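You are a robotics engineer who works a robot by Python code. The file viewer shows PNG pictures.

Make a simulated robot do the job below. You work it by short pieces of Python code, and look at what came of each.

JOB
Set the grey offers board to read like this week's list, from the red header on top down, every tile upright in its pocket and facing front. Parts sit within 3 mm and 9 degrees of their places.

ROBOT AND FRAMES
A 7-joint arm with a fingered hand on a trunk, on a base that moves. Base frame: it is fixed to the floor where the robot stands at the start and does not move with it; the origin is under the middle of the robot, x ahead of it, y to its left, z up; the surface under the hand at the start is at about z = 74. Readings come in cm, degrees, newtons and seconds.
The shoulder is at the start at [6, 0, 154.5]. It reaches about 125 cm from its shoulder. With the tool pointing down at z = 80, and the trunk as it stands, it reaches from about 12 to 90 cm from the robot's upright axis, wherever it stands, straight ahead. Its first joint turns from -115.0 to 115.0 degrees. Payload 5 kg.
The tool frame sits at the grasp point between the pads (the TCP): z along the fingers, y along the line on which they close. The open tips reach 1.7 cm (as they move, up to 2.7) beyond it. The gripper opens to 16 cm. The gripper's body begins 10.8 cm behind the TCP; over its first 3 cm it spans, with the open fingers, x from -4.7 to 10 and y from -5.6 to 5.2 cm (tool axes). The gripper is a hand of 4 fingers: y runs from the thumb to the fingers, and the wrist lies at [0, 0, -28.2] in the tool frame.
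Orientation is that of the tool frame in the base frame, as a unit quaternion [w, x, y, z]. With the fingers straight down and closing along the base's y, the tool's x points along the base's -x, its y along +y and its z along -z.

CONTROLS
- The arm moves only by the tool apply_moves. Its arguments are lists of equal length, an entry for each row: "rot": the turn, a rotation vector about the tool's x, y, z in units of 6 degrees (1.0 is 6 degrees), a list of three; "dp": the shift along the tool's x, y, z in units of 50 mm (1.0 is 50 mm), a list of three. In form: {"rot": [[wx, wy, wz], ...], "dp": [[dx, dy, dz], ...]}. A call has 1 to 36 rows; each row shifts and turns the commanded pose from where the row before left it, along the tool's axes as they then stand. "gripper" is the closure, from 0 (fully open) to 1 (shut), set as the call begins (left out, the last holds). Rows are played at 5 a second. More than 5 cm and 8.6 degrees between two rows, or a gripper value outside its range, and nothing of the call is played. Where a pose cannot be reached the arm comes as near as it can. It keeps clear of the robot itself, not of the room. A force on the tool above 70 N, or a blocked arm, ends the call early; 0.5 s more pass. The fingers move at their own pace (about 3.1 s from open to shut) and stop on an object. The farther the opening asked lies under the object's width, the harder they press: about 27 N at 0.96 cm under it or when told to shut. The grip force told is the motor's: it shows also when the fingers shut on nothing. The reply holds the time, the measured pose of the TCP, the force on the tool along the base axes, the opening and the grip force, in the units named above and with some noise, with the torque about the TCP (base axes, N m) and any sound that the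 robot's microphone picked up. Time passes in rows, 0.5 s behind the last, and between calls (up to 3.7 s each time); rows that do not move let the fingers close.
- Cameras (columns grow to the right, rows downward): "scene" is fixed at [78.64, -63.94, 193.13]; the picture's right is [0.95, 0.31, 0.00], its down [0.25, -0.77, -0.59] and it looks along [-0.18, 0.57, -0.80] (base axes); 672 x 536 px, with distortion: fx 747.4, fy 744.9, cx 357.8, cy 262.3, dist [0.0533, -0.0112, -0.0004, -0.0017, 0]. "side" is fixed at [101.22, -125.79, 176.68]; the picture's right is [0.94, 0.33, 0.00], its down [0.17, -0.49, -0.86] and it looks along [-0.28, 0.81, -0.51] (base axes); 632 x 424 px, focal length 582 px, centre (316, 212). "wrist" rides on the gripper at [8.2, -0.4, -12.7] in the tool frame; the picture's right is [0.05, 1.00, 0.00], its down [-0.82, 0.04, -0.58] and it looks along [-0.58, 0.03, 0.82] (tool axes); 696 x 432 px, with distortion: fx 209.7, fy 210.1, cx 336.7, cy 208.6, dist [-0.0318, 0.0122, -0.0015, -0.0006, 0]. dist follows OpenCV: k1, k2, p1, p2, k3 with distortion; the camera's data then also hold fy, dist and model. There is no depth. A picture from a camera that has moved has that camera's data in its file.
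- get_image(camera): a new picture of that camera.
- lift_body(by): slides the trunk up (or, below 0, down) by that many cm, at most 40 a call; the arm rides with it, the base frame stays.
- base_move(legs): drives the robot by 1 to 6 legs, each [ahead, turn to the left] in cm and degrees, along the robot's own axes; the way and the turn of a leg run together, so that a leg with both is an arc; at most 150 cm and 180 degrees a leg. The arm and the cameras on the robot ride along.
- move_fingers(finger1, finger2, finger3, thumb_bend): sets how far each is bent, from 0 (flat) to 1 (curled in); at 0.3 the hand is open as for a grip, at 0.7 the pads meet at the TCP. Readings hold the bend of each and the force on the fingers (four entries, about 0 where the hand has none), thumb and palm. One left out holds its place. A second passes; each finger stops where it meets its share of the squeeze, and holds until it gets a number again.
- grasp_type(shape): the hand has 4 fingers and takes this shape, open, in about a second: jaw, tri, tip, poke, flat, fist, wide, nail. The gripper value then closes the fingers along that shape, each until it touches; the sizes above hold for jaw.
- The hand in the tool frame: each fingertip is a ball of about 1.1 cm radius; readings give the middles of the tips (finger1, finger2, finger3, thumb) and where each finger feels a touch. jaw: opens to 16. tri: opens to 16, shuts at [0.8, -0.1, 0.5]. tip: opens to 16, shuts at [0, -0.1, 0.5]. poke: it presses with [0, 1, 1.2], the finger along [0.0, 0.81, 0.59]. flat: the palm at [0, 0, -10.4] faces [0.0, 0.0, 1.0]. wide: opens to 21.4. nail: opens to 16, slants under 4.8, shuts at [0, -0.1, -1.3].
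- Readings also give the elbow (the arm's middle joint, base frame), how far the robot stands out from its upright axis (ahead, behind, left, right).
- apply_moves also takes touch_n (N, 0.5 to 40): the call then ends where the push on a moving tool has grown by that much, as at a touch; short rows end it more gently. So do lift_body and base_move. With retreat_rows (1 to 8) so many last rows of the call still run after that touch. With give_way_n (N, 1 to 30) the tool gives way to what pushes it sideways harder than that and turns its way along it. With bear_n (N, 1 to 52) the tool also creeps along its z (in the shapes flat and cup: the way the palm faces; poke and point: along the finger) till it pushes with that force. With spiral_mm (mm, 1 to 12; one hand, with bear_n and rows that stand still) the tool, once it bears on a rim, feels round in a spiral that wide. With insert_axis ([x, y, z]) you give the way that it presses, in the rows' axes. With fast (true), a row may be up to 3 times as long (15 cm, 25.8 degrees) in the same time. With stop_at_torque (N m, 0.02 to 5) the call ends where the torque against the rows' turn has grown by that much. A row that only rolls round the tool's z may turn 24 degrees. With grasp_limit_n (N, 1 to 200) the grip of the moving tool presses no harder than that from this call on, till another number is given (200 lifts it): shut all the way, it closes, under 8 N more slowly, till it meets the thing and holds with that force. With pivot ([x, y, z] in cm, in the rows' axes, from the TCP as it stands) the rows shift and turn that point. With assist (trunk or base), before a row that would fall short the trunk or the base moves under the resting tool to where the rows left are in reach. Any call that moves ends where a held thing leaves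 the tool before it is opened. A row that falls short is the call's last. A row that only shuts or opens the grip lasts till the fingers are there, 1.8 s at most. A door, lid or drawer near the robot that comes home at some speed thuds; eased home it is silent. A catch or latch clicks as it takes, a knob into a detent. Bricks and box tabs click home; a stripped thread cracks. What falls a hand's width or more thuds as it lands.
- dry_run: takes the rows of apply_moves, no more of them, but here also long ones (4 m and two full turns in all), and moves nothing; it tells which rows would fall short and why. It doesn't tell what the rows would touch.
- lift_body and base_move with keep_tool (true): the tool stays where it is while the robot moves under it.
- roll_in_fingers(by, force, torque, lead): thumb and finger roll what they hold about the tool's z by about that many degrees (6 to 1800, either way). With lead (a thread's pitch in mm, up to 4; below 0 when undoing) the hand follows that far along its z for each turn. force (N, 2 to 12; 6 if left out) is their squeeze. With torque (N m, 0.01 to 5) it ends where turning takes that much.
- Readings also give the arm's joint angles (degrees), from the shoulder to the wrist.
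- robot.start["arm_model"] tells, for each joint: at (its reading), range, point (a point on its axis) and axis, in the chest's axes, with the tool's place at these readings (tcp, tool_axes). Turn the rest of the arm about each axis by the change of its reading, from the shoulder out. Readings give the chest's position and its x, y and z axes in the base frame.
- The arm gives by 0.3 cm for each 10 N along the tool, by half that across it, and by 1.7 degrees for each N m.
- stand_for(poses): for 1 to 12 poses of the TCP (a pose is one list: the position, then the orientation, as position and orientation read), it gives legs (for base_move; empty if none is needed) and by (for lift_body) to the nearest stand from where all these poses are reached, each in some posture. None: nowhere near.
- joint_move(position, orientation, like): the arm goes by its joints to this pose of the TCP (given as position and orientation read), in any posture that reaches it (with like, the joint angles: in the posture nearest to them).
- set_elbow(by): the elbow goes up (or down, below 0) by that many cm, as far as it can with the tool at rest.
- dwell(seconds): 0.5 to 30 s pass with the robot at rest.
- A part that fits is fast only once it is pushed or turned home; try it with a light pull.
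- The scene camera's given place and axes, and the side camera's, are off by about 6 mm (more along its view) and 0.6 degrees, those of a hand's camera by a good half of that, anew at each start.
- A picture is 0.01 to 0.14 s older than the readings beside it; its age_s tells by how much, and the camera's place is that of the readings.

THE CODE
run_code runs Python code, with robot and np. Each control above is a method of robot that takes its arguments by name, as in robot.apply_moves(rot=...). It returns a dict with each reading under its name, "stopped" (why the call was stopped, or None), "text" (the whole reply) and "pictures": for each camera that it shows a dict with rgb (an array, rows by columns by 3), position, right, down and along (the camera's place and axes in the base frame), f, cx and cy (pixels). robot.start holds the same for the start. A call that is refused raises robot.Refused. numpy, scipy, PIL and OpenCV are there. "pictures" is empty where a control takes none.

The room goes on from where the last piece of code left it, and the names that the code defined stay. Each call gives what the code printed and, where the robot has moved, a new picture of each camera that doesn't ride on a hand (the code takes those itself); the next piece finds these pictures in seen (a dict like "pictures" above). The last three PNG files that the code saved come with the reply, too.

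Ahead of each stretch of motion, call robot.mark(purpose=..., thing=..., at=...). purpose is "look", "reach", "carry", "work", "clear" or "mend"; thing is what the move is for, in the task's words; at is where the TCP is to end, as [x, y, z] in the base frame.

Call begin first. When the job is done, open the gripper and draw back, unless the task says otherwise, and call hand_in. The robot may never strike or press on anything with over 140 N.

Request:
begin()

```text
The code runs in /workdir/runs/start0.
time: 0.0
position: [47.02, 43.34, 104.53]
orientation: [0.0, 0.0, 1.0, 0.0]
contact_force: [1.2, -0.5, -1.1]
wrist_torque: [-0.01, -0.03, 0.03]
gripper_width: 16.01
gripper_force: 0.1
shape: jaw
bend: [0.3, 0.3, 0.3, 0.3]
finger forces: [0.0, 0.0, 0.1, 0.0, 0.0, 0.0]
fingertips: [[2.97, 9.09, 0.73], [-0.01, 9.03, 0.69], [-3.06, 8.94, 0.72], [0.0, -9.18, 0.39]]
joint angles: [-41.6, 58.9, 5.8, 108.2, -21.1, 13.9, -24.9]
elbow: [39.5, 30.16, 176.68]
trunk travel left (down, up): [-90.0, 9.0]
robot x, y, heading: [-0.13, 0.06, 0.1]
stands out: [53.1, 31.0, 53.4, 35.0]
chest position: [0.03, 0.17, 154.48]
chest axes: [[1.0, 0.0, -0.0001], [0.0, 1.0, -0.0003], [0.0001, 0.0003, 1.0]]
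at 0 s; pictures: scene, side
```

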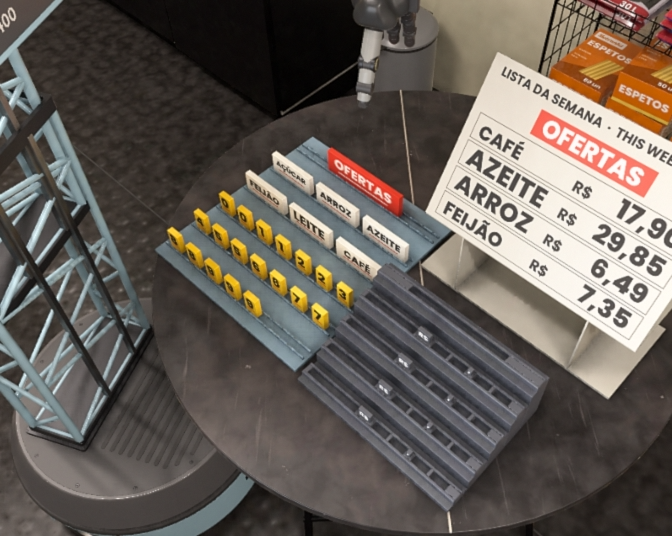

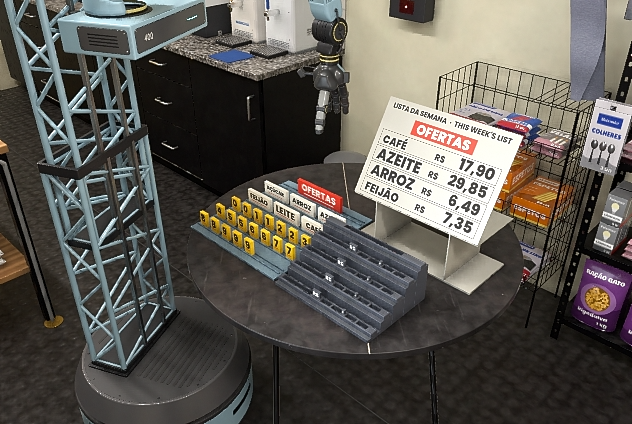

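```python
import cv2, json
from PIL import Image
S=robot.start
print(S.keys())
print(S['arm_model'])
for k,v in S['pictures'].items():
    print(k,{a:b for a,b in v.items() if a!='rgb'})
w=robot.get_image(camera='wrist')
print({a:b for a,b in w['pictures']['wrist'].items() if a!='rgb'})
def up(img,box=None,s=3,name='a.png'):
    if box: img=img[box[1]:box[3],box[0]:box[2]]
    o=cv2.resize(img,None,fx=s,fy=s,interpolation=cv2.INTER_CUBIC)
    Image.fromarray(o).save(name); return o
up(S['pictures']['scene']['rgb'],(140,120,460,400),4,'a.png')
up(S['pictures']['scene']['rgb'],(280,240,570,530),4,'b.png')
up(w['pictures']['wrist']['rgb'],None,2,'c.png')
```

```text
dict_keys(['stopped', 'text', 'time', 'position', 'orientation', 'contact_force', 'wrist_torque', 'gripper_width', 'gripper_force', 'shape', 'bend', 'finger forces', 'fingertips', 'joint angles', 'elbow', 'trunk travel left (down, up)', 'robot x, y, heading', 'stands out', 'chest position', 'chest axes', 'pictures', 'arm_model'])
{'at': [-41.63, 58.94, 5.79, 108.15, -21.06, 13.93, -24.89], 'range': [[-112.0, 112.0], [-18.0, 155.0], [-147.0, 147.0], [2.0, 147.0], [-164.0, 164.0], [-115.0, 115.0], [-172.0, 172.0]], 'point': [[5.99, -0.04, -9.99], [5.99, -0.05, 0.01], [15.58, 8.47, 7.74], [39.32, 30.15, 22.09], [43.87, 36.27, 8.75], [47.05, 43.12, -21.66], [47.05, 43.13, -28.66]], 'axis': [[0.0001, 0.0003, -1.0], [-0.6643, 0.7475, 0.0002], [0.6403, 0.5689, 0.5161], [-0.6998, 0.7091, 0.0866], [0.1014, 0.2187, -0.9705], [-0.9071, 0.4209, 0.0], [0.0001, 0.0003, -1.0]], 'slides': [False, False, False, False, False, False, False], 'tcp': [47.05, 43.13, -49.83], 'tool_axes': [[-1.0, 0.0001, -0.0001], [0.0001, 1.0, 0.0003], [0.0001, 0.0003, -1.0]]}
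scene {'position': array([ 78.64, -63.94, 193.13]), 'right': array([0.9517, 0.3069, 0.    ]), 'down': array([ 0.2468, -0.7651, -0.5947]), 'along': array([-0.1825,  0.566 , -0.8039]), 'f': 747.4, 'cx': 357.8, 'cy': 262.3, 'fy': 744.9, 'dist': array([ 0.0533, -0.0112, -0.0004, -0.0017,  0.    ]), 'model': 'radial', 'age_s': 0.045}
wrist {'position': array([ 38.77,  42.73, 117.38]), 'right': array([-5.200e-02,  9.987e-01, -6.000e-04]), 'down': array([0.8154, 0.0428, 0.5773]), 'along': array([ 0.5766,  0.0296, -0.8165]), 'f': 209.7, 'cx': 336.7, 'cy': 208.6, 'fy': 210.1, 'dist': array([-0.0318,  0.0122, -0.0015, -0.0006,  0.    ]), 'model': 'radial', 'age_s': 0.039}
side {'position': array([ 101.22, -125.79,  176.68]), 'right': array([0.9446, 0.3282, 0.    ]), 'down': array([ 0.1688, -0.4857, -0.8577]), 'along': array([-0.2815,  0.8101, -0.5142]), 'f': 582.5, 'cx': 316.0, 'cy': 212.0, 'age_s': 0.034}
{'position': array([ 38.77,  42.73, 117.38]), 'right': array([-5.200e-02,  9.987e-01, -6.000e-04]), 'down': array([0.8154, 0.0428, 0.5773]), 'along': array([ 0.5766,  0.0296, -0.8165]), 'f': 209.7, 'cx': 336.7, 'cy': 208.6, 'fy': 210.1, 'dist': array([-0.0318,  0.0122, -0.0015, -0.0006,  0.    ]), 'model': 'radial', 'age_s': 0.039}
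at 0 s; pictures: a.png, b.png, c.png
```

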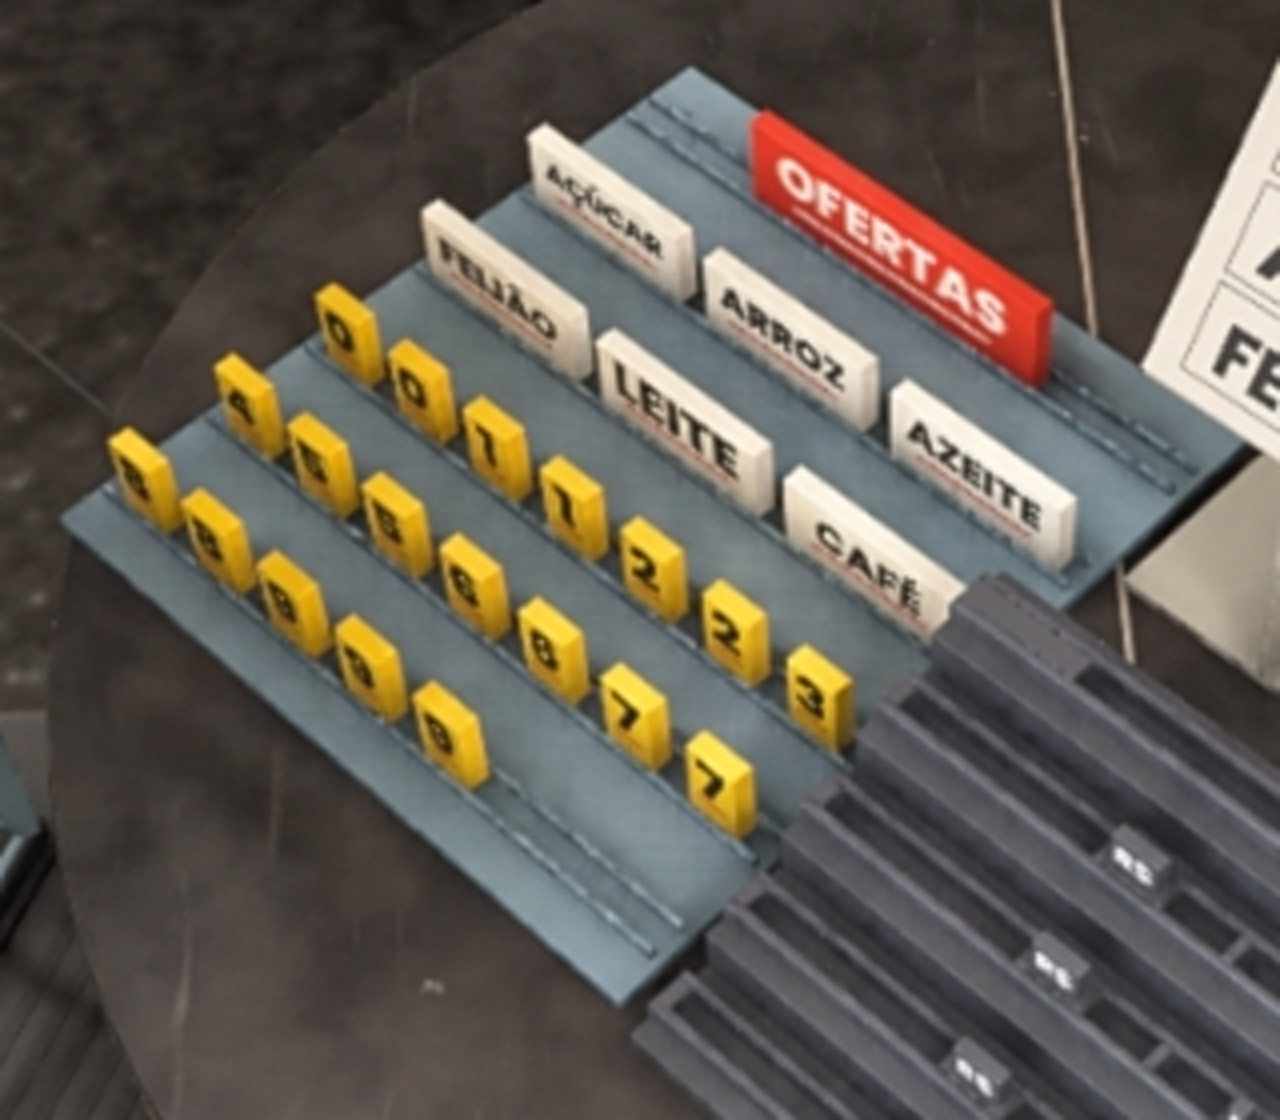

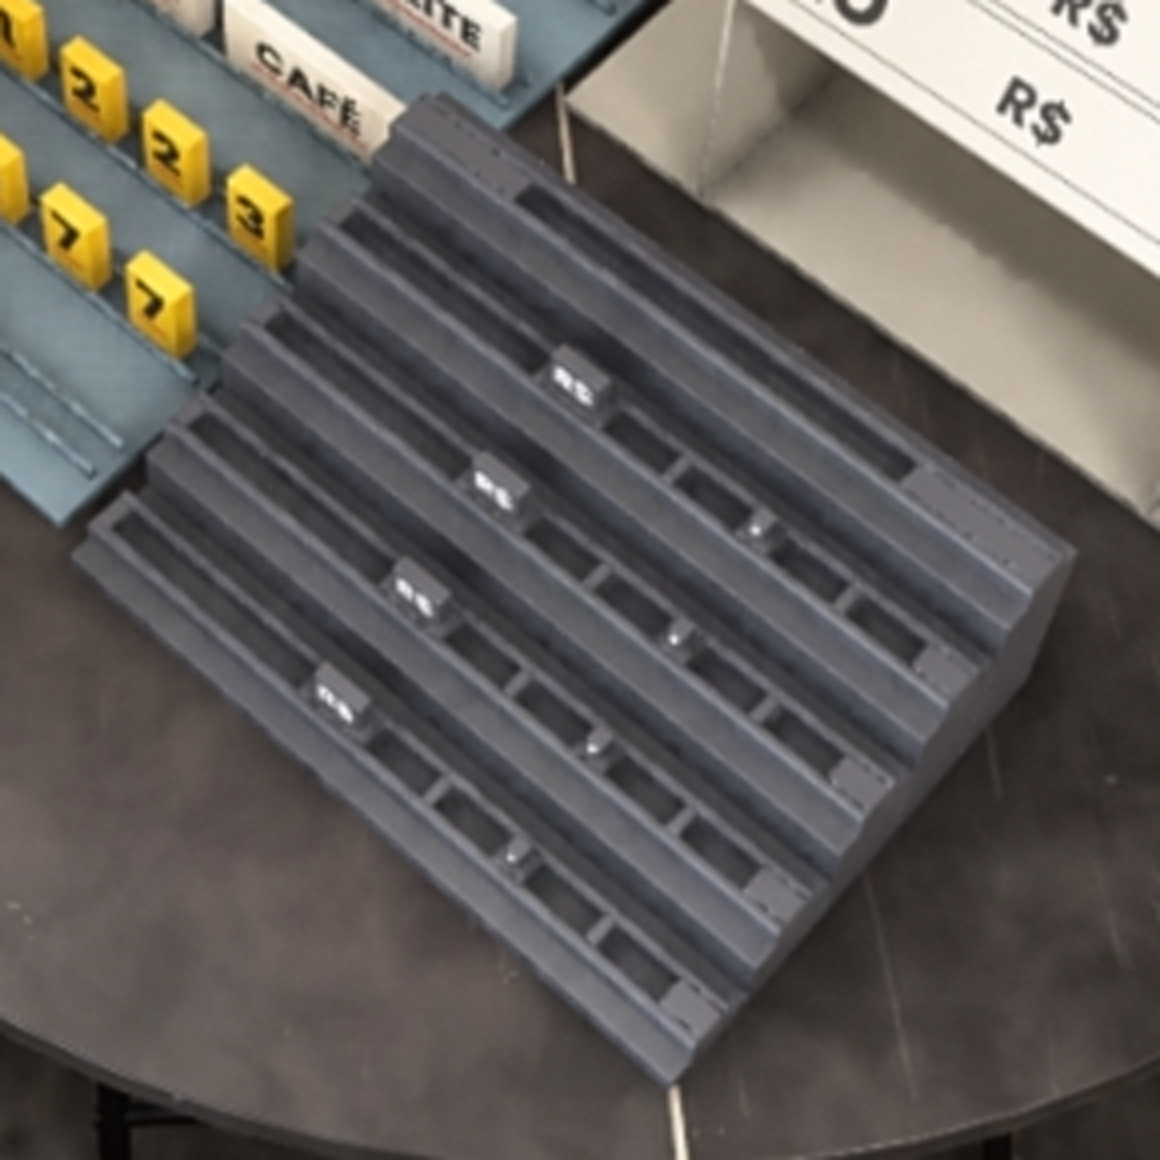

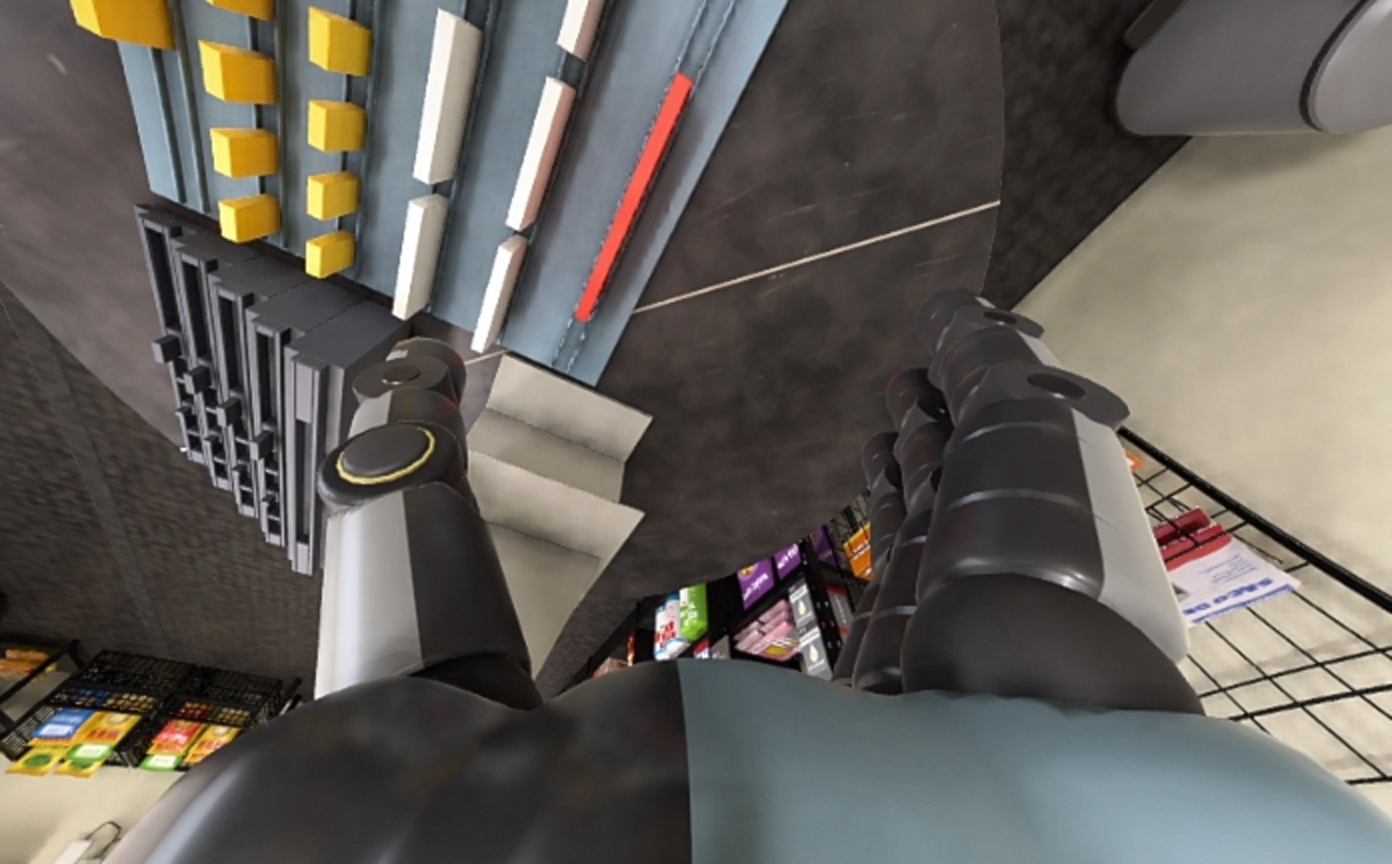

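```python
def avg(cam,n=8):
    ims=[]
    for i in range(n):
        r=robot.get_image(camera=cam); p=r['pictures'][cam]; ims.append(p['rgb'].astype(np.float32))
    p=dict(p); p['f32']=np.mean(ims,0); p['rgb']=np.clip(p['f32']+.5,0,255).astype(np.uint8); p['tcp']=r.get('position'); p['q']=r.get('orientation')
    return p,r
P0={}
for c in ['scene','side','wrist']:
    P0[c],r=avg(c,8)
print(r['text'])
up(P0['side']['rgb'],(180,170,360,300),7,'a.png')
up(P0['side']['rgb'],(265,205,440,350),7,'b.png')
up(P0['side']['rgb'],(340,90,540,300),5,'c.png')
```

```text
taken
at 0 s; pictures: a.png, b.png, c.png
```

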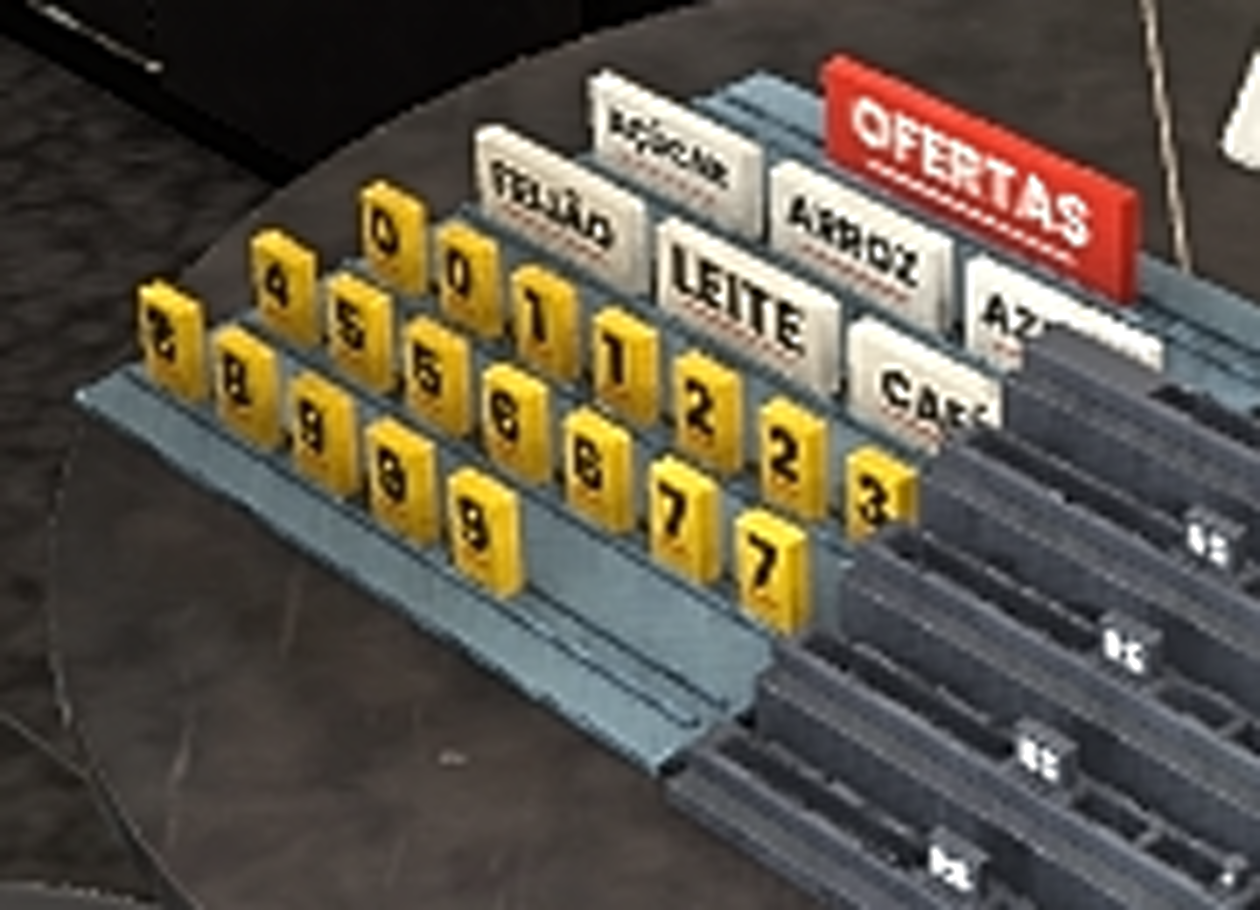

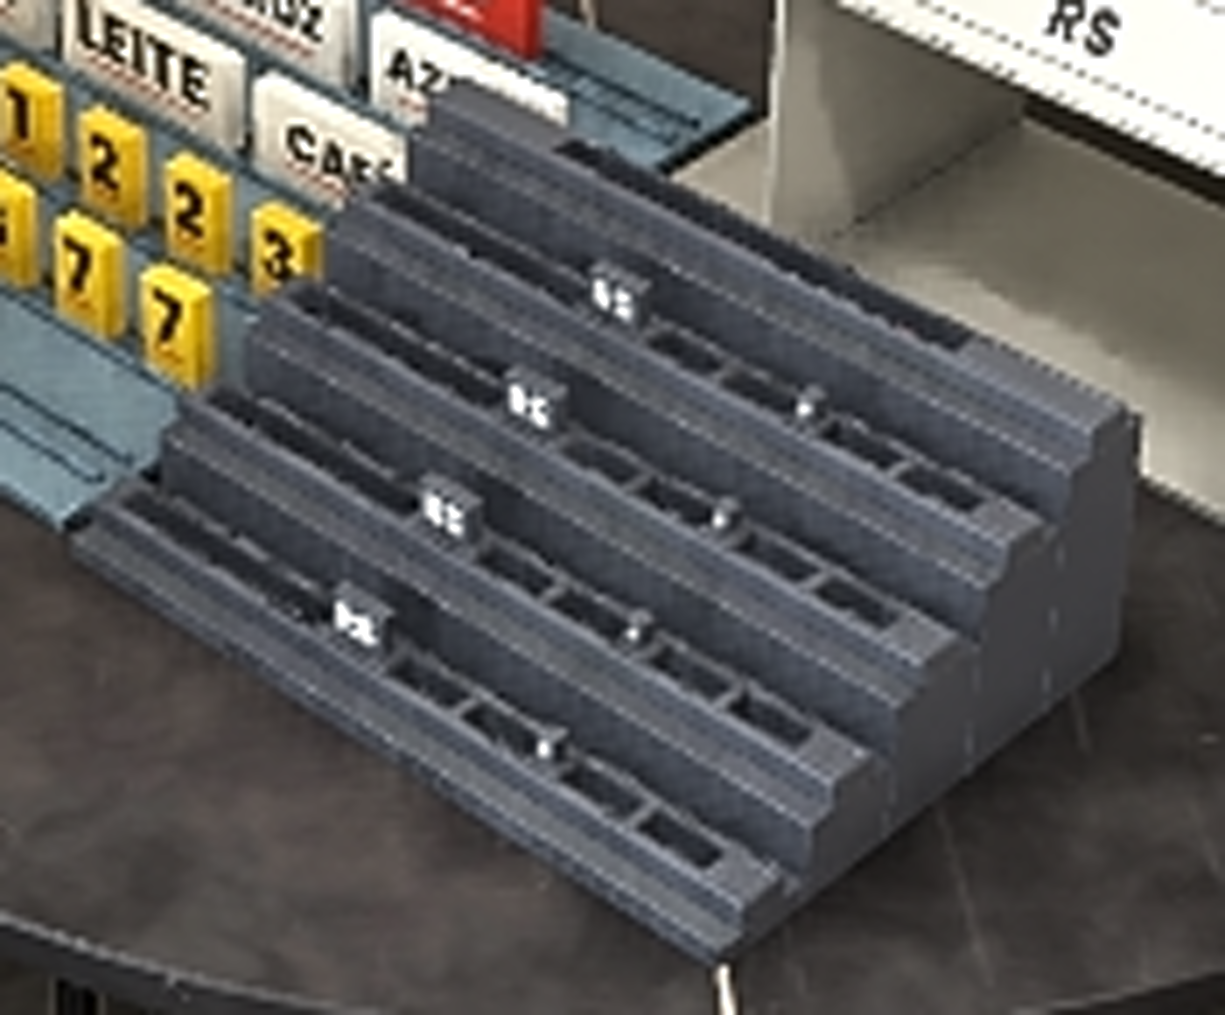

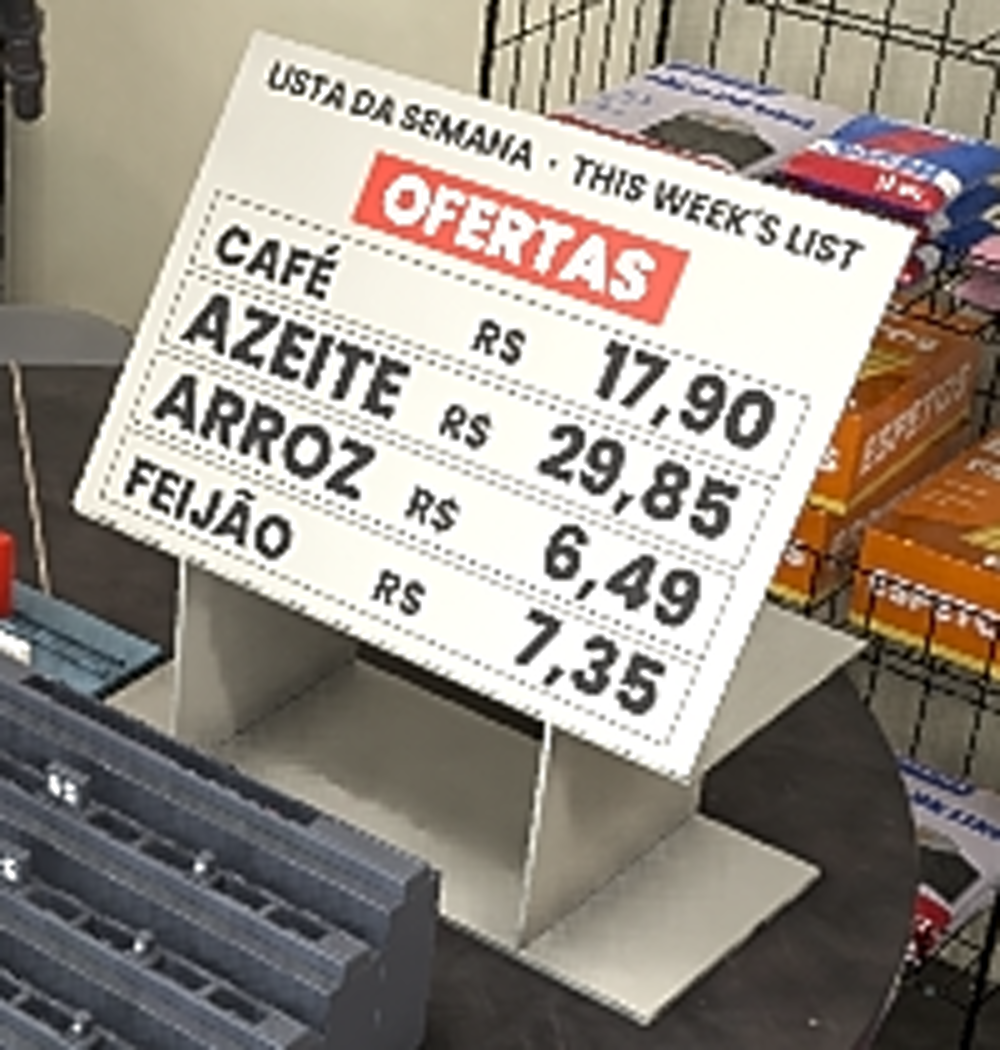

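```python
from scipy.spatial.transform import Rotation as Rot
from scipy.optimize import least_squares
def mkcam(p):
    R=np.array([p['right'],p['down'],p['along']],float)
    u,s,vt=np.linalg.svd(R); R=u@vt
    return dict(R=R,C=np.array(p['position'],float),fx=p['f'],fy=p.get('fy',p['f']),cx=p['cx'],cy=p['cy'],d=np.array(p.get('dist',np.zeros(5)),float))
def proj(c,X):
    X=np.asarray(X,float); Y=(X-c['C'])@c['R'].T
    x=Y[...,0]/Y[...,2]; y=Y[...,1]/Y[...,2]; k1,k2,p1,p2,k3=c['d']
    r2=x*x+y*y; f=1+k1*r2+k2*r2**2+k3*r2**3
    xd=x*f+2*p1*x*y+p2*(r2+2*x*x); yd=y*f+p1*(r2+2*y*y)+2*p2*x*y
    return np.stack([c['fx']*xd+c['cx'],c['fy']*yd+c['cy']],-1)
def ray(c,uv):
    uv=np.asarray(uv,float)
    xd=(uv[...,0]-c['cx'])/c['fx']; yd=(uv[...,1]-c['cy'])/c['fy']; k1,k2,p1,p2,k3=c['d']
    x=xd.copy(); y=yd.copy()
    for i in range(30):
        r2=x*x+y*y; f=1+k1*r2+k2*r2**2+k3*r2**3
        x=(xd-2*p1*x*y-p2*(r2+2*x*x))/f; y=(yd-p1*(r2+2*y*y)-2*p2*x*y)/f
    d=np.stack([x,y,np.ones_like(x)],-1)@c['R']
    return d/np.linalg.norm(d,axis=-1,keepdims=True)
def onz(c,uv,z):
    d=ray(c,uv); t=(z-c['C'][2])/d[...,2]; return c['C']+d*t[...,None]
def tri(obs):
    A=np.zeros((3,3)); b=np.zeros(3)
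    for c,uv in obs:
        d=ray(c,uv); M=np.eye(3)-np.outer(d,d); A+=M; b+=M@c['C']
    X=np.linalg.solve(A,b); return X,[np.round(proj(c,X)-uv,1) for c,uv in obs]
CAM={k:mkcam(P0[k]) for k in P0}
np.set_printoptions(precision=2,suppress=True,linewidth=160)
def U(box,s,u,v): return np.array([box[0]+(u+.5)/s-.5,box[1]+(v+.5)/s-.5])
sa=lambda u,v:U((140,120),4,u,v); sb=lambda u,v:U((280,240),4,u,v)
da=lambda u,v:U((180,170),7,u,v); db=lambda u,v:U((265,205),7,u,v)
wa=lambda u,v:U((0,0),2,u,v)
pts={'rackFL':[('scene',sa(62,519)),('side',da(76,396))],
'rackFR':[('scene',sa(618,1000)),('side',da(655,773)),('wrist',wa(151,190))],
'rackBL':[('scene',sa(692,67)),('side',da(760,72))],
'rackBR':[('side',db(752,103)),('wrist',wa(596,385))],
'redTLF':[('scene',sa(752,122)),('side',da(823,67)),('wrist',wa(677,72))],
'redTRB':[('scene',sa(1053,296)),('side',da(1140,192)),('wrist',wa(588,321))],
'7bTRB':[('scene',sa(754,767)),('side',da(810,527)),('wrist',wa(247,240))],
'boardFR':[('scene',sb(668,1083)),('side',db(717,963))],
'boardFL':[('scene',sb(72,558)),('side',db(72,540)),('wrist',wa(136,206))],
'boardTBR':[('scene',sb(1075,550)),('side',db(1138,420))],
}
for k,v in pts.items():
    print(k,*tri([(CAM[c],uv) for c,uv in v]))
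```

```text
rackFL [14.02  7.37 78.81] [array([-4. , -0.2]), array([2.3, 0.3])]
rackFR [46.92 -5.58 74.2 ] [array([-4.8, -6. ]), array([1.1, 3.7]), array([0. , 3.8])]
rackBL [32.56 44.43 80.09] [array([-4.3,  0.2]), array([ 2.6, -0. ])]
rackBR [64.61 35.08 75.39] [array([-0.9,  0.4]), array([0.6, 1.3])]
redTLF [36.44 42.5  80.87] [array([-5.3, -6.2]), array([1.8, 2.9]), array([-2.3,  5.2])]
redTRB [54.99 35.43 80.73] [array([-5.5, -5.5]), array([1.5, 3.5]), array([-0.5,  4. ])]
7bTRB [49.6   5.43 79.25] [array([-5.2, -8.1]), array([1.3, 5. ]), array([-1.2,  4.4])]
boardFR [ 79.44 -24.33  78.89] [array([-3.9,  0.2]), array([ 2.5, -0.2])]
boardFL [48.24 -7.27 74.87] [array([-5. , -7.3]), array([1.4, 4.5]), array([-1. ,  3.6])]
boardTBR [89.2  -3.43 89.7 ] [array([-4.8,  0.5]), array([ 2.8, -0.6])]
at 0 s; pictures: none, as the robot has not moved
```

```python
def gam(img,g=0.6,k=1.0):
    return np.clip(255*k*(np.clip(img,0,255)/255.)**g,0,255).astype(np.uint8)
up(P0['wrist']['rgb'],(30,0,370,200),4,'a.png')
up(gam(P0['wrist']['f32'],0.7,1.4),(55,90,215,300),6,'b.png')
up(gam(P0['scene']['f32'],0.9,2.0),(390,310,560,520),6,'c.png')
```

```text
at 0 s; pictures: a.png, b.png, c.png
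```

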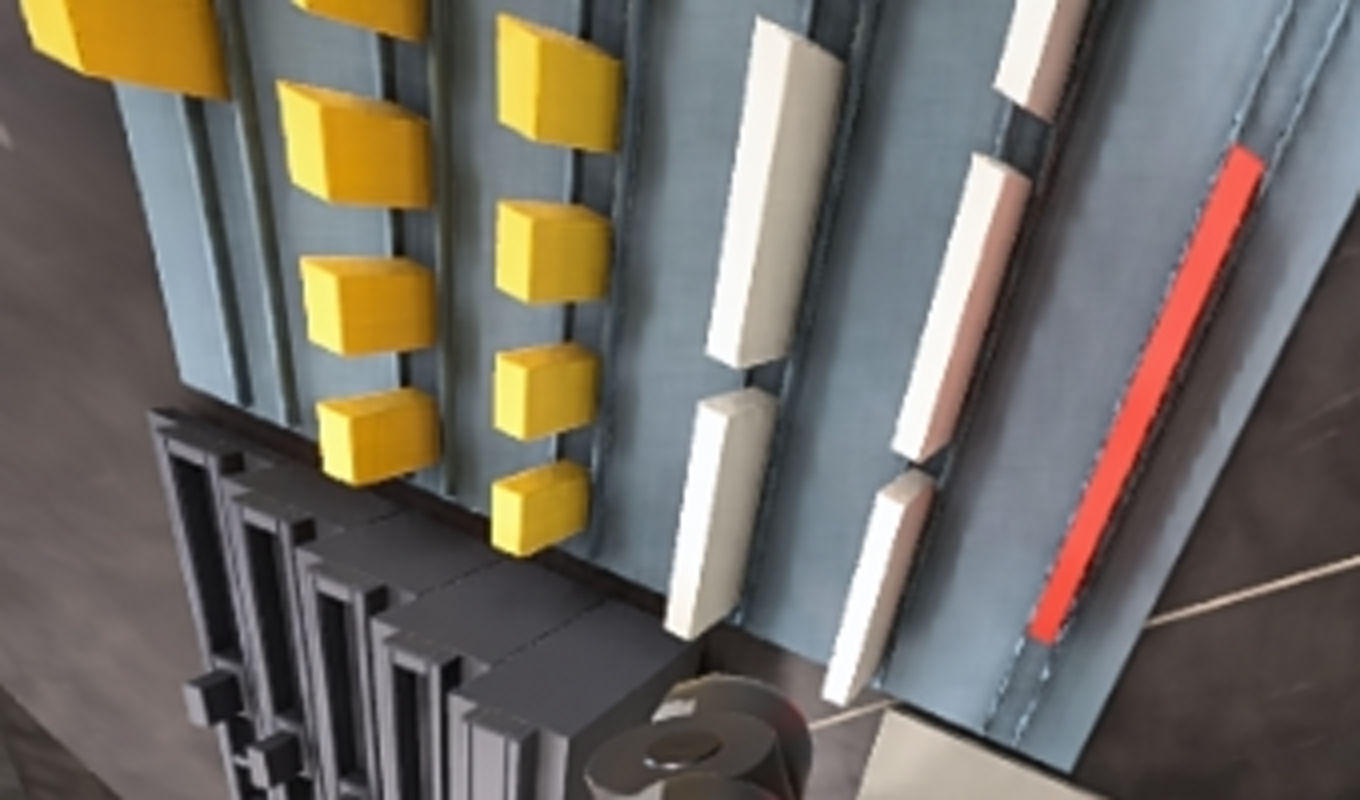

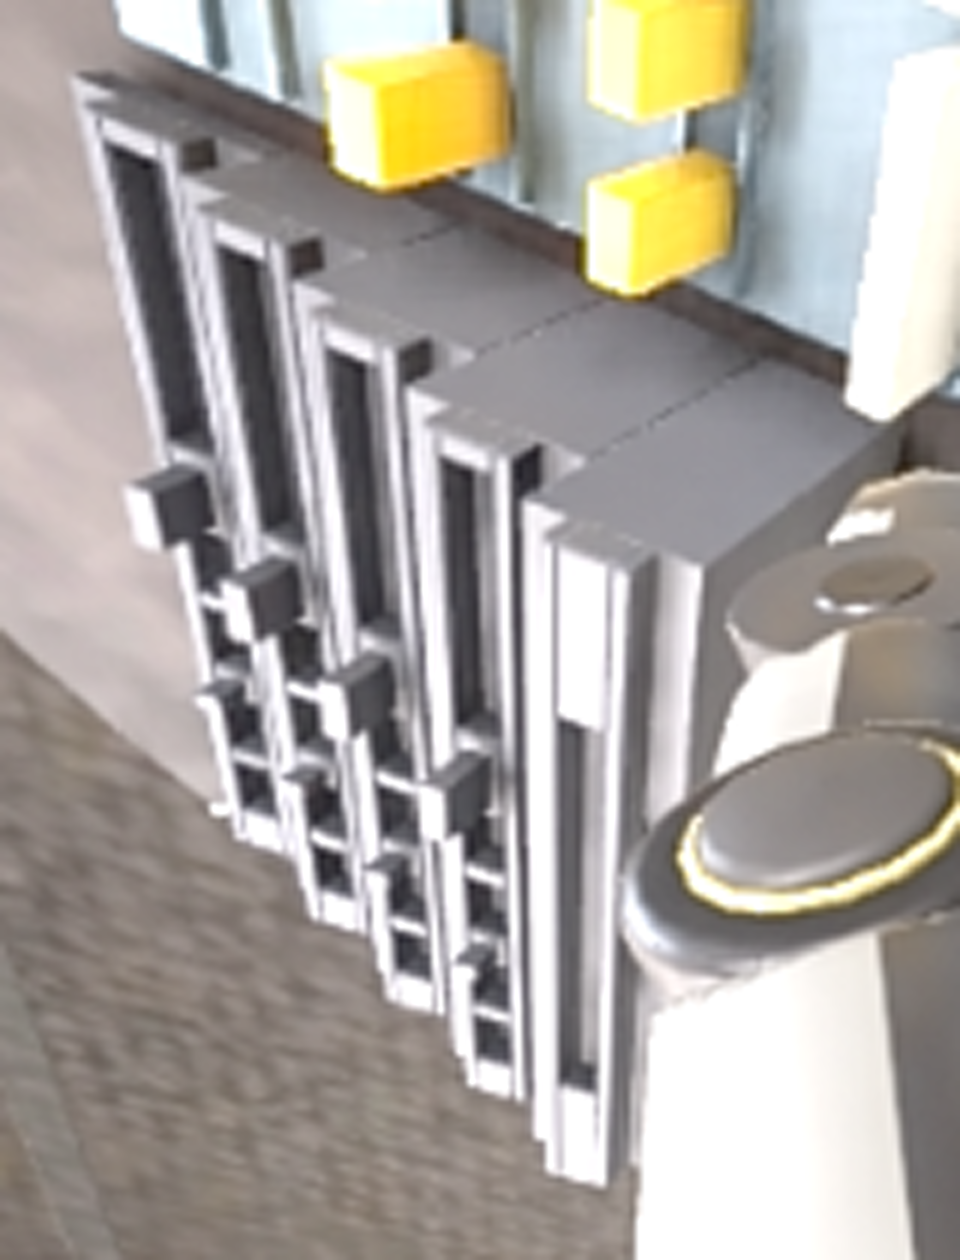

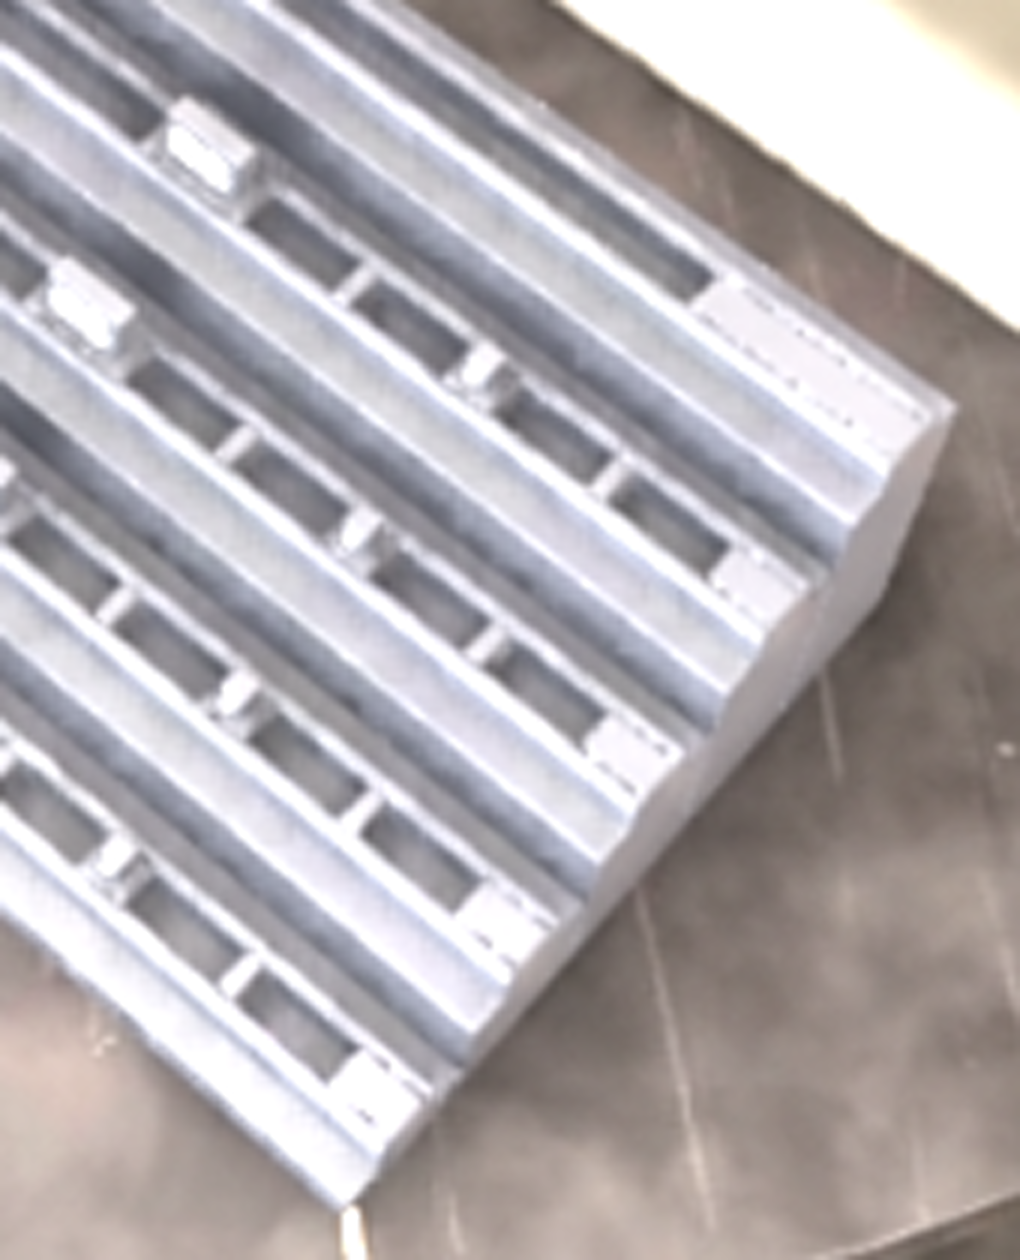

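```python
def q2R(q): return Rot.from_quat([q[1],q[2],q[3],q[0]]).as_matrix()
def R2q(R):
    x,y,z,w=Rot.from_matrix(R).as_quat(); return [w,x,y,z]
def Rz(a):
    a=np.radians(a); return np.array([[np.cos(a),-np.sin(a),0],[np.sin(a),np.cos(a),0],[0,0,1]])
PR=dict(rx=13.,ry=11.,rth=-27.,rW=36.,rD=43.,rz=74.5,t=1.4,dw=3.,dz=79.5,nw=10.,nz=79.5,hw=19.,hz=80.5,
 v0=4.,vp=7.,du0=3.,dup=4.6,nu0=6.5,nup=11.5,hu=18.,
 bx=48.,by=-7.,bth=-28.,bW=36.,sd=5.,sh=3.,bz=75.,rv0=1.3,rv1=3.7,rh=1.2,pv0=1.7,pv1=3.3,
 nL=1.,nR=11.5,pw=3.4,p0=17.,p1=21.,p2=26.,p3=30.,hL=8.,hR=28.,tz=74.)
for c in ['scene','side','wrist']:
    for k in ['tx','ty','tz','wx','wy','wz']: PR[c+k]=0.
def camadj(c0,P,name):
    c=dict(c0); w=np.radians([P[name+'wx'],P[name+'wy'],P[name+'wz']])
    c['R']=Rot.from_rotvec(w).as_matrix()@c0['R']
    c['C']=c0['C']+np.array([P[name+'tx'],P[name+'ty'],P[name+'tz']])@c0['R']
    return c
def rk(P,u,v,z): return Rz(P['rth'])@np.array([u,v,z])+[P['rx'],P['ry'],0]
def bd(P,u,v,z): return Rz(P['bth'])@np.array([u,v,z])+[P['bx'],P['by'],0]
def tiledef(P,row,i):
    v=P['v0']+row*P['vp']
    if row<3: u,w,z=P['du0']+i*P['dup'],P['dw'],P['dz']
    elif row<5: u,w,z=P['nu0']+i*P['nup'],P['nw'],P['nz']
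    else: u,w,z=P['hu'],P['hw'],P['hz']
    return u+P.get(f'eu{row}{i}',0),v+P.get(f'ev{row}{i}',0),w,z
def tc(row,i,cn):
    def f(P):
        u,v,w,z=tiledef(P,row,i)
        return rk(P,u+(w/2 if cn[0]=='R' else -w/2),v+(P['t']/2 if cn[1]=='B' else -P['t']/2),z)
    return f
w4=lambda u,v:U((30,0),4,u,v); w6=lambda u,v:U((55,90),6,u,v); s6=lambda u,v:U((390,310),6,u,v)
OBS=[]
def quad(cam,conv,row,i,**k):
    for cn,p in k.items(): OBS.append((cam,conv(*p),tc(row,i,cn)))
quad('wrist',w4,2,6,LF=(491,486),LB=(520,495),RF=(492,545),RB=(520,557))
quad('wrist',w4,2,5,LF=(495,356),LB=(528,368),RF=(496,427),RB=(526,441))
quad('wrist',w4,2,4,LF=(497,201),LB=(532,215),RF=(497,288),RB=(531,304))
quad('wrist',w4,2,3,LF=(498,14),LB=(537,31),RF=(497,121),RB=(535,141))
quad('wrist',w4,1,6,LF=(317,404),LB=(349,415),RF=(326,473),RB=(357,487))
quad('wrist',w4,1,5,LF=(300,257),LB=(337,269),RF=(310,341),RB=(345,356))
quad('wrist',w4,1,4,LF=(277,82),LB=(319,96),RF=(291,183),RB=(330,202))
quad('wrist',w4,3,1,LF=(757,16),LB=(792,33),RF=(706,352),RB=(738,368))
quad('wrist',w4,3,2,LF=(699,401),LB=(731,416),RF=(665,629),RB=(690,640))
quad('wrist',w4,4,1,LF=(973,152),LB=(1005,167),RF=(891,448),RB=(918,463))
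quad('wrist',w4,4,2,LF=(878,492),LB=(905,506),RF=(822,695),RB=(846,705))
quad('wrist',w4,5,0,LF=(1235,144),LB=(1266,163),RF=(1030,633),RB=(1055,645))
quad('scene',sa,2,0,LF=(316,292),LB=(333,283)); quad('scene',sa,2,6,LF=(787,657),LB=(804,645),RB=(853,678))
quad('scene',sa,1,0,LF=(215,362),LB=(233,353)); quad('scene',sa,1,6,LF=(686,743),LB=(704,731),RB=(754,767))
quad('scene',sa,0,0,LF=(108,438),LB=(127,428)); quad('scene',sa,0,4,LF=(412,692),LB=(430,680))
quad('scene',sa,3,0,LF=(421,210),LB=(438,199)); quad('scene',sa,3,2,LF=(783,478),LB=(800,466))
quad('scene',sa,4,0,LF=(527,134),LB=(545,123)); quad('scene',sa,4,2,LF=(890,392),LB=(905,380),RB=(1076,497))
quad('scene',sa,5,0,LF=(752,121),LB=(767,110),RB=(1053,297))
quad('side',da,5,0,LF=(823,66),LB=(838,55),RB=(1140,192)); quad('side',da,1,6,LF=(736,518),RB=(810,527))
quad('side',da,0,0,LF=(138,290),LB=(158,280)); quad('side',da,2,0,LF=(360,188),LB=(380,180)); quad('side',da,4,0,LF=(588,79),LB=(607,70))
quad('side',da,0,4,LF=(448,474),RB=(520,486))
for cam,uv,a,b in [('scene',sa(62,519),0,0),('side',da(76,396),0,0),('scene',sa(618,1000),1,0),('side',da(655,773),1,0),('wrist',w4(182,380),1,0),('scene',sa(692,67),0,1),('side',da(760,72),0,1),('side',db(752,103),1,1),('wrist',w4(1070,771),1,1)]:
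    OBS.append((cam,uv,(lambda a,b:lambda P:rk(P,a*P['rW'],b*P['rD'],P['rz']))(a,b)))
def bp(u,v,z,k):
    def f(P):
        return bd(P,eval(u,{},P),eval(v,{},P)+k*P['sd'],P['bz']+k*P['sh']+eval(z,{},P))
    return f
for cam,uv,a in [('wrist',w6(74,82),('0','0','0',0)),('wrist',w6(182,178),('0','0','0',1)),('wrist',w6(296,284),('0','0','0',2)),('wrist',w6(410,391),('0','0','0',3)),('wrist',w6(526,500),('0','0','0',4)),('wrist',w6(700,565),('0','sd','0',4)),
 ('wrist',w6(630,570),('0','rv1','rh',4)),('wrist',w6(548,541),('0','rv0','rh',4)),('wrist',w6(511,458),('0','rv1','rh',3)),('wrist',w6(398,349),('0','rv1','rh',2)),
 ('wrist',w6(557,715),('hL','pv0','rh',4)),('wrist',w6(601,728),('hL','pv1','rh',4)),('wrist',w6(560,1083),('hR','pv0','rh',4)),('wrist',w6(594,1092),('hR','pv1','rh',4)),
 ('wrist',w6(441,456),('nL','pv0','rh',3)),('wrist',w6(326,347),('nL','pv0','rh',2)),('wrist',w6(105,140),('nL','pv0','rh',0)),
 ('scene',s6(342,1205),('bW','0','0',0)),('scene',s6(475,1035),('bW','0','0',1)),('scene',s6(600,866),('bW','0','0',2)),('scene',s6(724,698),('bW','0','0',3)),('scene',s6(850,527),('bW','0','0',4)),('scene',s6(958,405),('bW','sd','0',4)),
 ('scene',s6(887,478),('bW','rv0','rh',4)),('scene',s6(763,645),('bW','rv0','rh',3)),('scene',s6(637,810),('bW','rv0','rh',2)),('scene',s6(808,583),('bW','rv1','rh',3)),('scene',s6(683,750),('bW','rv1','rh',2)),('scene',s6(433,1085),('bW','rv1','rh',0)),
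 ('scene',s6(690,304),('hR','pv0','rh',4)),('scene',s6(719,272),('hR','pv1','rh',4)),
 ('scene',s6(243,222),('p0-pw/2','pv0','rh',3)),('scene',s6(332,292),('p0+pw/2','pv0','rh',3)),('scene',s6(360,262),('p0+pw/2','pv1','rh',3)),
 ('scene',s6(350,305),('p1-pw/2','pv0','rh',3)),('scene',s6(442,378),('p1+pw/2','pv0','rh',3)),('scene',s6(590,490),('p2+pw/2','pv0','rh',3)),('scene',s6(607,503),('p3-pw/2','pv0','rh',3)),('scene',s6(706,577),('p3+pw/2','pv0','rh',3)),('scene',s6(735,543),('p3+pw/2','pv1','rh',3)),
 ('scene',s6(328,1085),('p3+pw/2','pv0','rh',0)),('scene',s6(359,1047),('p3+pw/2','pv1','rh',0)),('scene',s6(218,988),('p2+pw/2','pv0','rh',0)),
 ('scene',s6(138,148),('nR','pv0','rh',3)),('scene',sb(72,556),('0','0','0',0)),('scene',sb(515,203),('hL','pv0','rh',4)),('scene',sb(108,529),('nL','pv0','rh',0)),
 ('side',db(717,960),('bW','0','0',0)),('side',db(72,540),('0','0','0',0)),('side',db(1138,420),('bW','sd','0',4)),('side',db(810,828),('bW','0','0',1)),('side',db(898,710),('bW','0','0',2)),('side',db(985,592),('bW','0','0',3)),('side',db(1068,476),('bW','0','0',4)),
 ]:
    OBS.append((cam,uv,bp(*a)))
def priors(P):
    r=[]
    for c,s in [('scene',1),('side',1),('wrist',.55)]:
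        r+=[P[c+'tx']/(.4*s),P[c+'ty']/(.4*s),P[c+'tz']/(.7*s)]+[P[c+k]/(.4*s) for k in ['wx','wy','wz']]
    return r
keys=[k for k in PR if k!='tz']
def res(x):
    P=dict(PR); P.update(zip(keys,x)); cs={c:camadj(CAM[c],P,c) for c in CAM}
    r=[(proj(cs[c],f(P))-uv)/.5 for c,uv,f in OBS]
    return np.r_[np.ravel(r),priors(P)]
o=least_squares(res,[PR[k] for k in keys],loss='soft_l1')
PR.update(zip(keys,o.x)); sd_=np.sqrt(np.diag(np.linalg.inv(o.jac.T@o.jac)))
print('; '.join(f'{k}={PR[k]:.2f}±{s:.2f}' for k,s in zip(keys,sd_)))
rr=res(o.x)[:2*len(OBS)].reshape(-1,2)*.5
print(np.sqrt((rr**2).mean()),[(i,OBS[i][0],rr[i]) for i in range(len(OBS)) if abs(rr[i]).max()>1])
```

```text
rx=10.37±0.40; ry=10.65±0.38; rth=-24.75±0.23; rW=39.81±0.28; rD=44.09±0.27; rz=74.77±0.43; t=1.11±0.04; dw=3.06±0.06; dz=79.84±0.40; nw=11.01±0.10; nz=79.79±0.40; hw=19.32±0.19; hz=81.73±0.44; v0=2.97±0.08; vp=7.15±0.05; du0=3.11±0.15; dup=5.54±0.04; nu0=6.85±0.15; nup=13.04±0.09; hu=20.45±0.20; bx=47.91±0.29; by=-7.81±0.37; bth=-24.84±0.23; bW=33.55±0.21; sd=4.86±0.03; sh=2.57±0.03; bz=75.35±0.42; rv0=1.33±0.07; rv1=3.55±0.05; rh=1.27±0.05; pv0=1.72±0.04; pv1=3.01±0.06; nL=0.80±0.08; nR=11.96±0.16; pw=3.20±0.07; p0=17.26±0.13; p1=21.11±0.15; p2=26.09±0.18; p3=29.84±0.19; hL=6.59±0.10; hR=26.82±0.19; scenetx=-0.13±0.37; scenety=-0.25±0.38; scenetz=1.00±0.81; scenewx=-0.33±0.16; scenewy=0.63±0.17; scenewz=0.16±0.22; sidetx=-0.11±0.38; sidety=0.05±0.35; sidetz=-0.83±1.10; sidewx=0.34±0.13; sidewy=0.03±0.14; sidewz=0.13±0.22; wristtx=-0.01±0.22; wristty=0.06±0.23; wristtz=0.16±0.38; wristwx=0.02±0.17; wristwy=0.73±0.23; wristwz=0.63±0.23
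1.5960347867174756 [(0, 'wrist', array([4.17, 0.28])), (1, 'wrist', array([3.87, 1.17])), (2, 'wrist', array([3.62, 1.31])), (3, 'wrist', array([3.27, 1.2 ])), (4, 'wrist', array([3.78, 0.37])), (5, 'wrist', array([3.11, 1.07])), (6, 'wrist', array([3.19, 1.18])), (7, 'wrist', array([2.91, 1.05])), (8, 'wrist', array([3.86, 0.45])), (9, 'wrist', array([3.49, 1.43])), (10, 'wrist', array([3.55, 0.94])), (11, 'wrist', array([2.97, 0.95])), (12, 'wrist', array([ 3.78, -0.23])), (13, 'wrist', array([3.51, 1.22])), (14, 'wrist', array([4.02, 0.51])), (15, 'wrist', array([3.35, 0.46])), (24, 'wrist', array([-1.23, -2.49])), (25, 'wrist', array([-1.47, -0.33])), (26, 'wrist', array([-0.89, -1.5 ])), (27, 'wrist', array([-1.2 , -1.36])), (34, 'wrist', array([1.19, 0.43])), (36, 'wrist', array([-1.26, -2.08])), (37, 'wrist', array([-1.71, -1.17])), (38, 'wrist', array([-1.16, -1.07])), (39, 'wrist', array([-1.41, -1.5 ])), (41, 'wrist', array([-1.37, -1.13])), (43, 'wrist', array([-1.16, -0.03])), (44, 'wrist', array([-10.47,  -0.3 ])), (45, 'wrist', array([-10.76,  -0.08])), (46, 'wrist', array([-7.31,  0.15])), (47, 'wrist', array([-7.68, -0.07])), (48, 'scene', array([ 2.04, -1.79])), (49, 'scene', array([ 1.99, -2.52])), (50, 'scene', array([ 2.49, -2.29])), (51, 'scene', array([ 2.42, -2.88])), (52, 'scene', array([ 2.19, -1.95])), (58, 'scene', array([-2.47,  1.69])), (59, 'scene', array([-2.63,  0.95])), (60, 'scene', array([-2.11,  2.16])), (61, 'scene', array([-2.01,  1.47])), (62, 'scene', array([ 1.52, -0.47])), (63, 'scene', array([ 1.29, -0.57])), (64, 'scene', array([ 1.59, -0.75])), (65, 'scene', array([ 1.34, -1.04])), (71, 'scene', array([-0.56,  1.1 ])), (72, 'scene', array([-0.57,  1.07])), (73, 'scene', array([-2.38,  1.13])), (76, 'side', array([-1.78, -0.72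])), (79, 'side', array([-1.5 ,  0.56])), (80, 'side', array([-1.52,  0.7 ])), (81, 'side', array([ 1.61, -0.68])), (82, 'side', array([ 1.34, -0.71])), (85, 'side', array([-1.37,  1.07])), (86, 'side', array([-2.12,  1.85])), (90, 'side', array([ 0.  , -1.52])), (101, 'wrist', array([1.24, 0.97])), (109, 'wrist', array([1.04, 0.39])), (119, 'scene', array([ 0.32, -1.06])), (143, 'side', array([ 0.13, -1.23])), (145, 'side', array([1.05, 0.17]))]
at 0 s; pictures: none, as the robot has not moved
```

```python
for r_,v in enumerate([3,10,17,24,31.5,40]): PR[f'v{r_}']=v
PR.pop('vp')
def tiledef(P,row,i):
    v=P[f'v{row}']
    if row<3: u,w,z=P['du0']+i*P['dup'],P['dw'],P['dz']
    elif row<5: u,w,z=P['nu0']+i*P['nup'],P['nw'],P['nz']
    else: u,w,z=P['hu'],P['hw'],P['hz']
    return u+P.get(f'eu{row}{i}',0),v+P.get(f'ev{row}{i}',0),w,z
keys=[k for k in PR if k!='tz']
o=least_squares(res,[PR[k] for k in keys],loss='soft_l1')
PR.update(zip(keys,o.x)); sd_=np.sqrt(np.diag(np.linalg.inv(o.jac.T@o.jac)))
print('; '.join(f'{k}={PR[k]:.2f}±{s:.2f}' for k,s in zip(keys,sd_)))
rr=res(o.x)[:2*len(OBS)].reshape(-1,2)*.5
print(np.sqrt((rr**2).mean()),[(i,OBS[i][0],rr[i]) for i in range(len(OBS)) if abs(rr[i]).max()>1])
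```

```text
rx=10.41±0.35; ry=11.21±0.31; rth=-24.93±0.19; rW=39.92±0.22; rD=44.21±0.22; rz=74.30±0.38; t=1.14±0.02; dw=3.07±0.04; dz=79.45±0.35; nw=11.11±0.07; nz=79.37±0.36; hw=20.10±0.14; hz=80.36±0.38; v0=3.50±0.08; du0=3.30±0.12; dup=5.54±0.03; nu0=6.81±0.13; nup=13.10±0.07; hu=19.92±0.16; bx=47.99±0.26; by=-7.42±0.29; bth=-24.97±0.20; bW=33.62±0.17; sd=4.84±0.03; sh=2.61±0.03; bz=74.88±0.37; rv0=1.32±0.07; rv1=3.53±0.05; rh=1.28±0.05; pv0=1.72±0.04; pv1=3.01±0.06; nL=0.79±0.07; nR=12.03±0.15; pw=3.19±0.06; p0=17.34±0.12; p1=21.19±0.13; p2=26.16±0.15; p3=29.90±0.16; hL=6.65±0.10; hR=26.90±0.16; scenetx=-0.14±0.35; scenety=0.12±0.32; scenetz=1.39±0.62; scenewx=-0.49±0.14; scenewy=0.51±0.16; scenewz=0.07±0.19; sidetx=-0.06±0.35; sidety=0.05±0.34; sidetz=-0.36±0.78; sidewx=0.42±0.12; sidewy=-0.06±0.13; sidewz=-0.03±0.17; wristtx=0.04±0.22; wristty=0.08±0.23; wristtz=-0.08±0.34; wristwx=0.13±0.16; wristwy=0.13±0.16; wristwz=0.34±0.19; v1=10.07±0.08; v2=16.61±0.10; v3=24.14±0.12; v4=31.68±0.15; v5=39.85±0.19
0.37666589110204174 [(21, 'wrist', array([-0.  ,  1.54])), (25, 'wrist', array([0.06, 1.57])), (86, 'side', array([-0.69,  1.14])), (90, 'side', array([-0.07, -1.36])), (101, 'wrist', array([1.31, 0.82])), (119, 'scene', array([ 0.26, -1.14]))]
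at 0 s; pictures: none, as the robot has not moved
```

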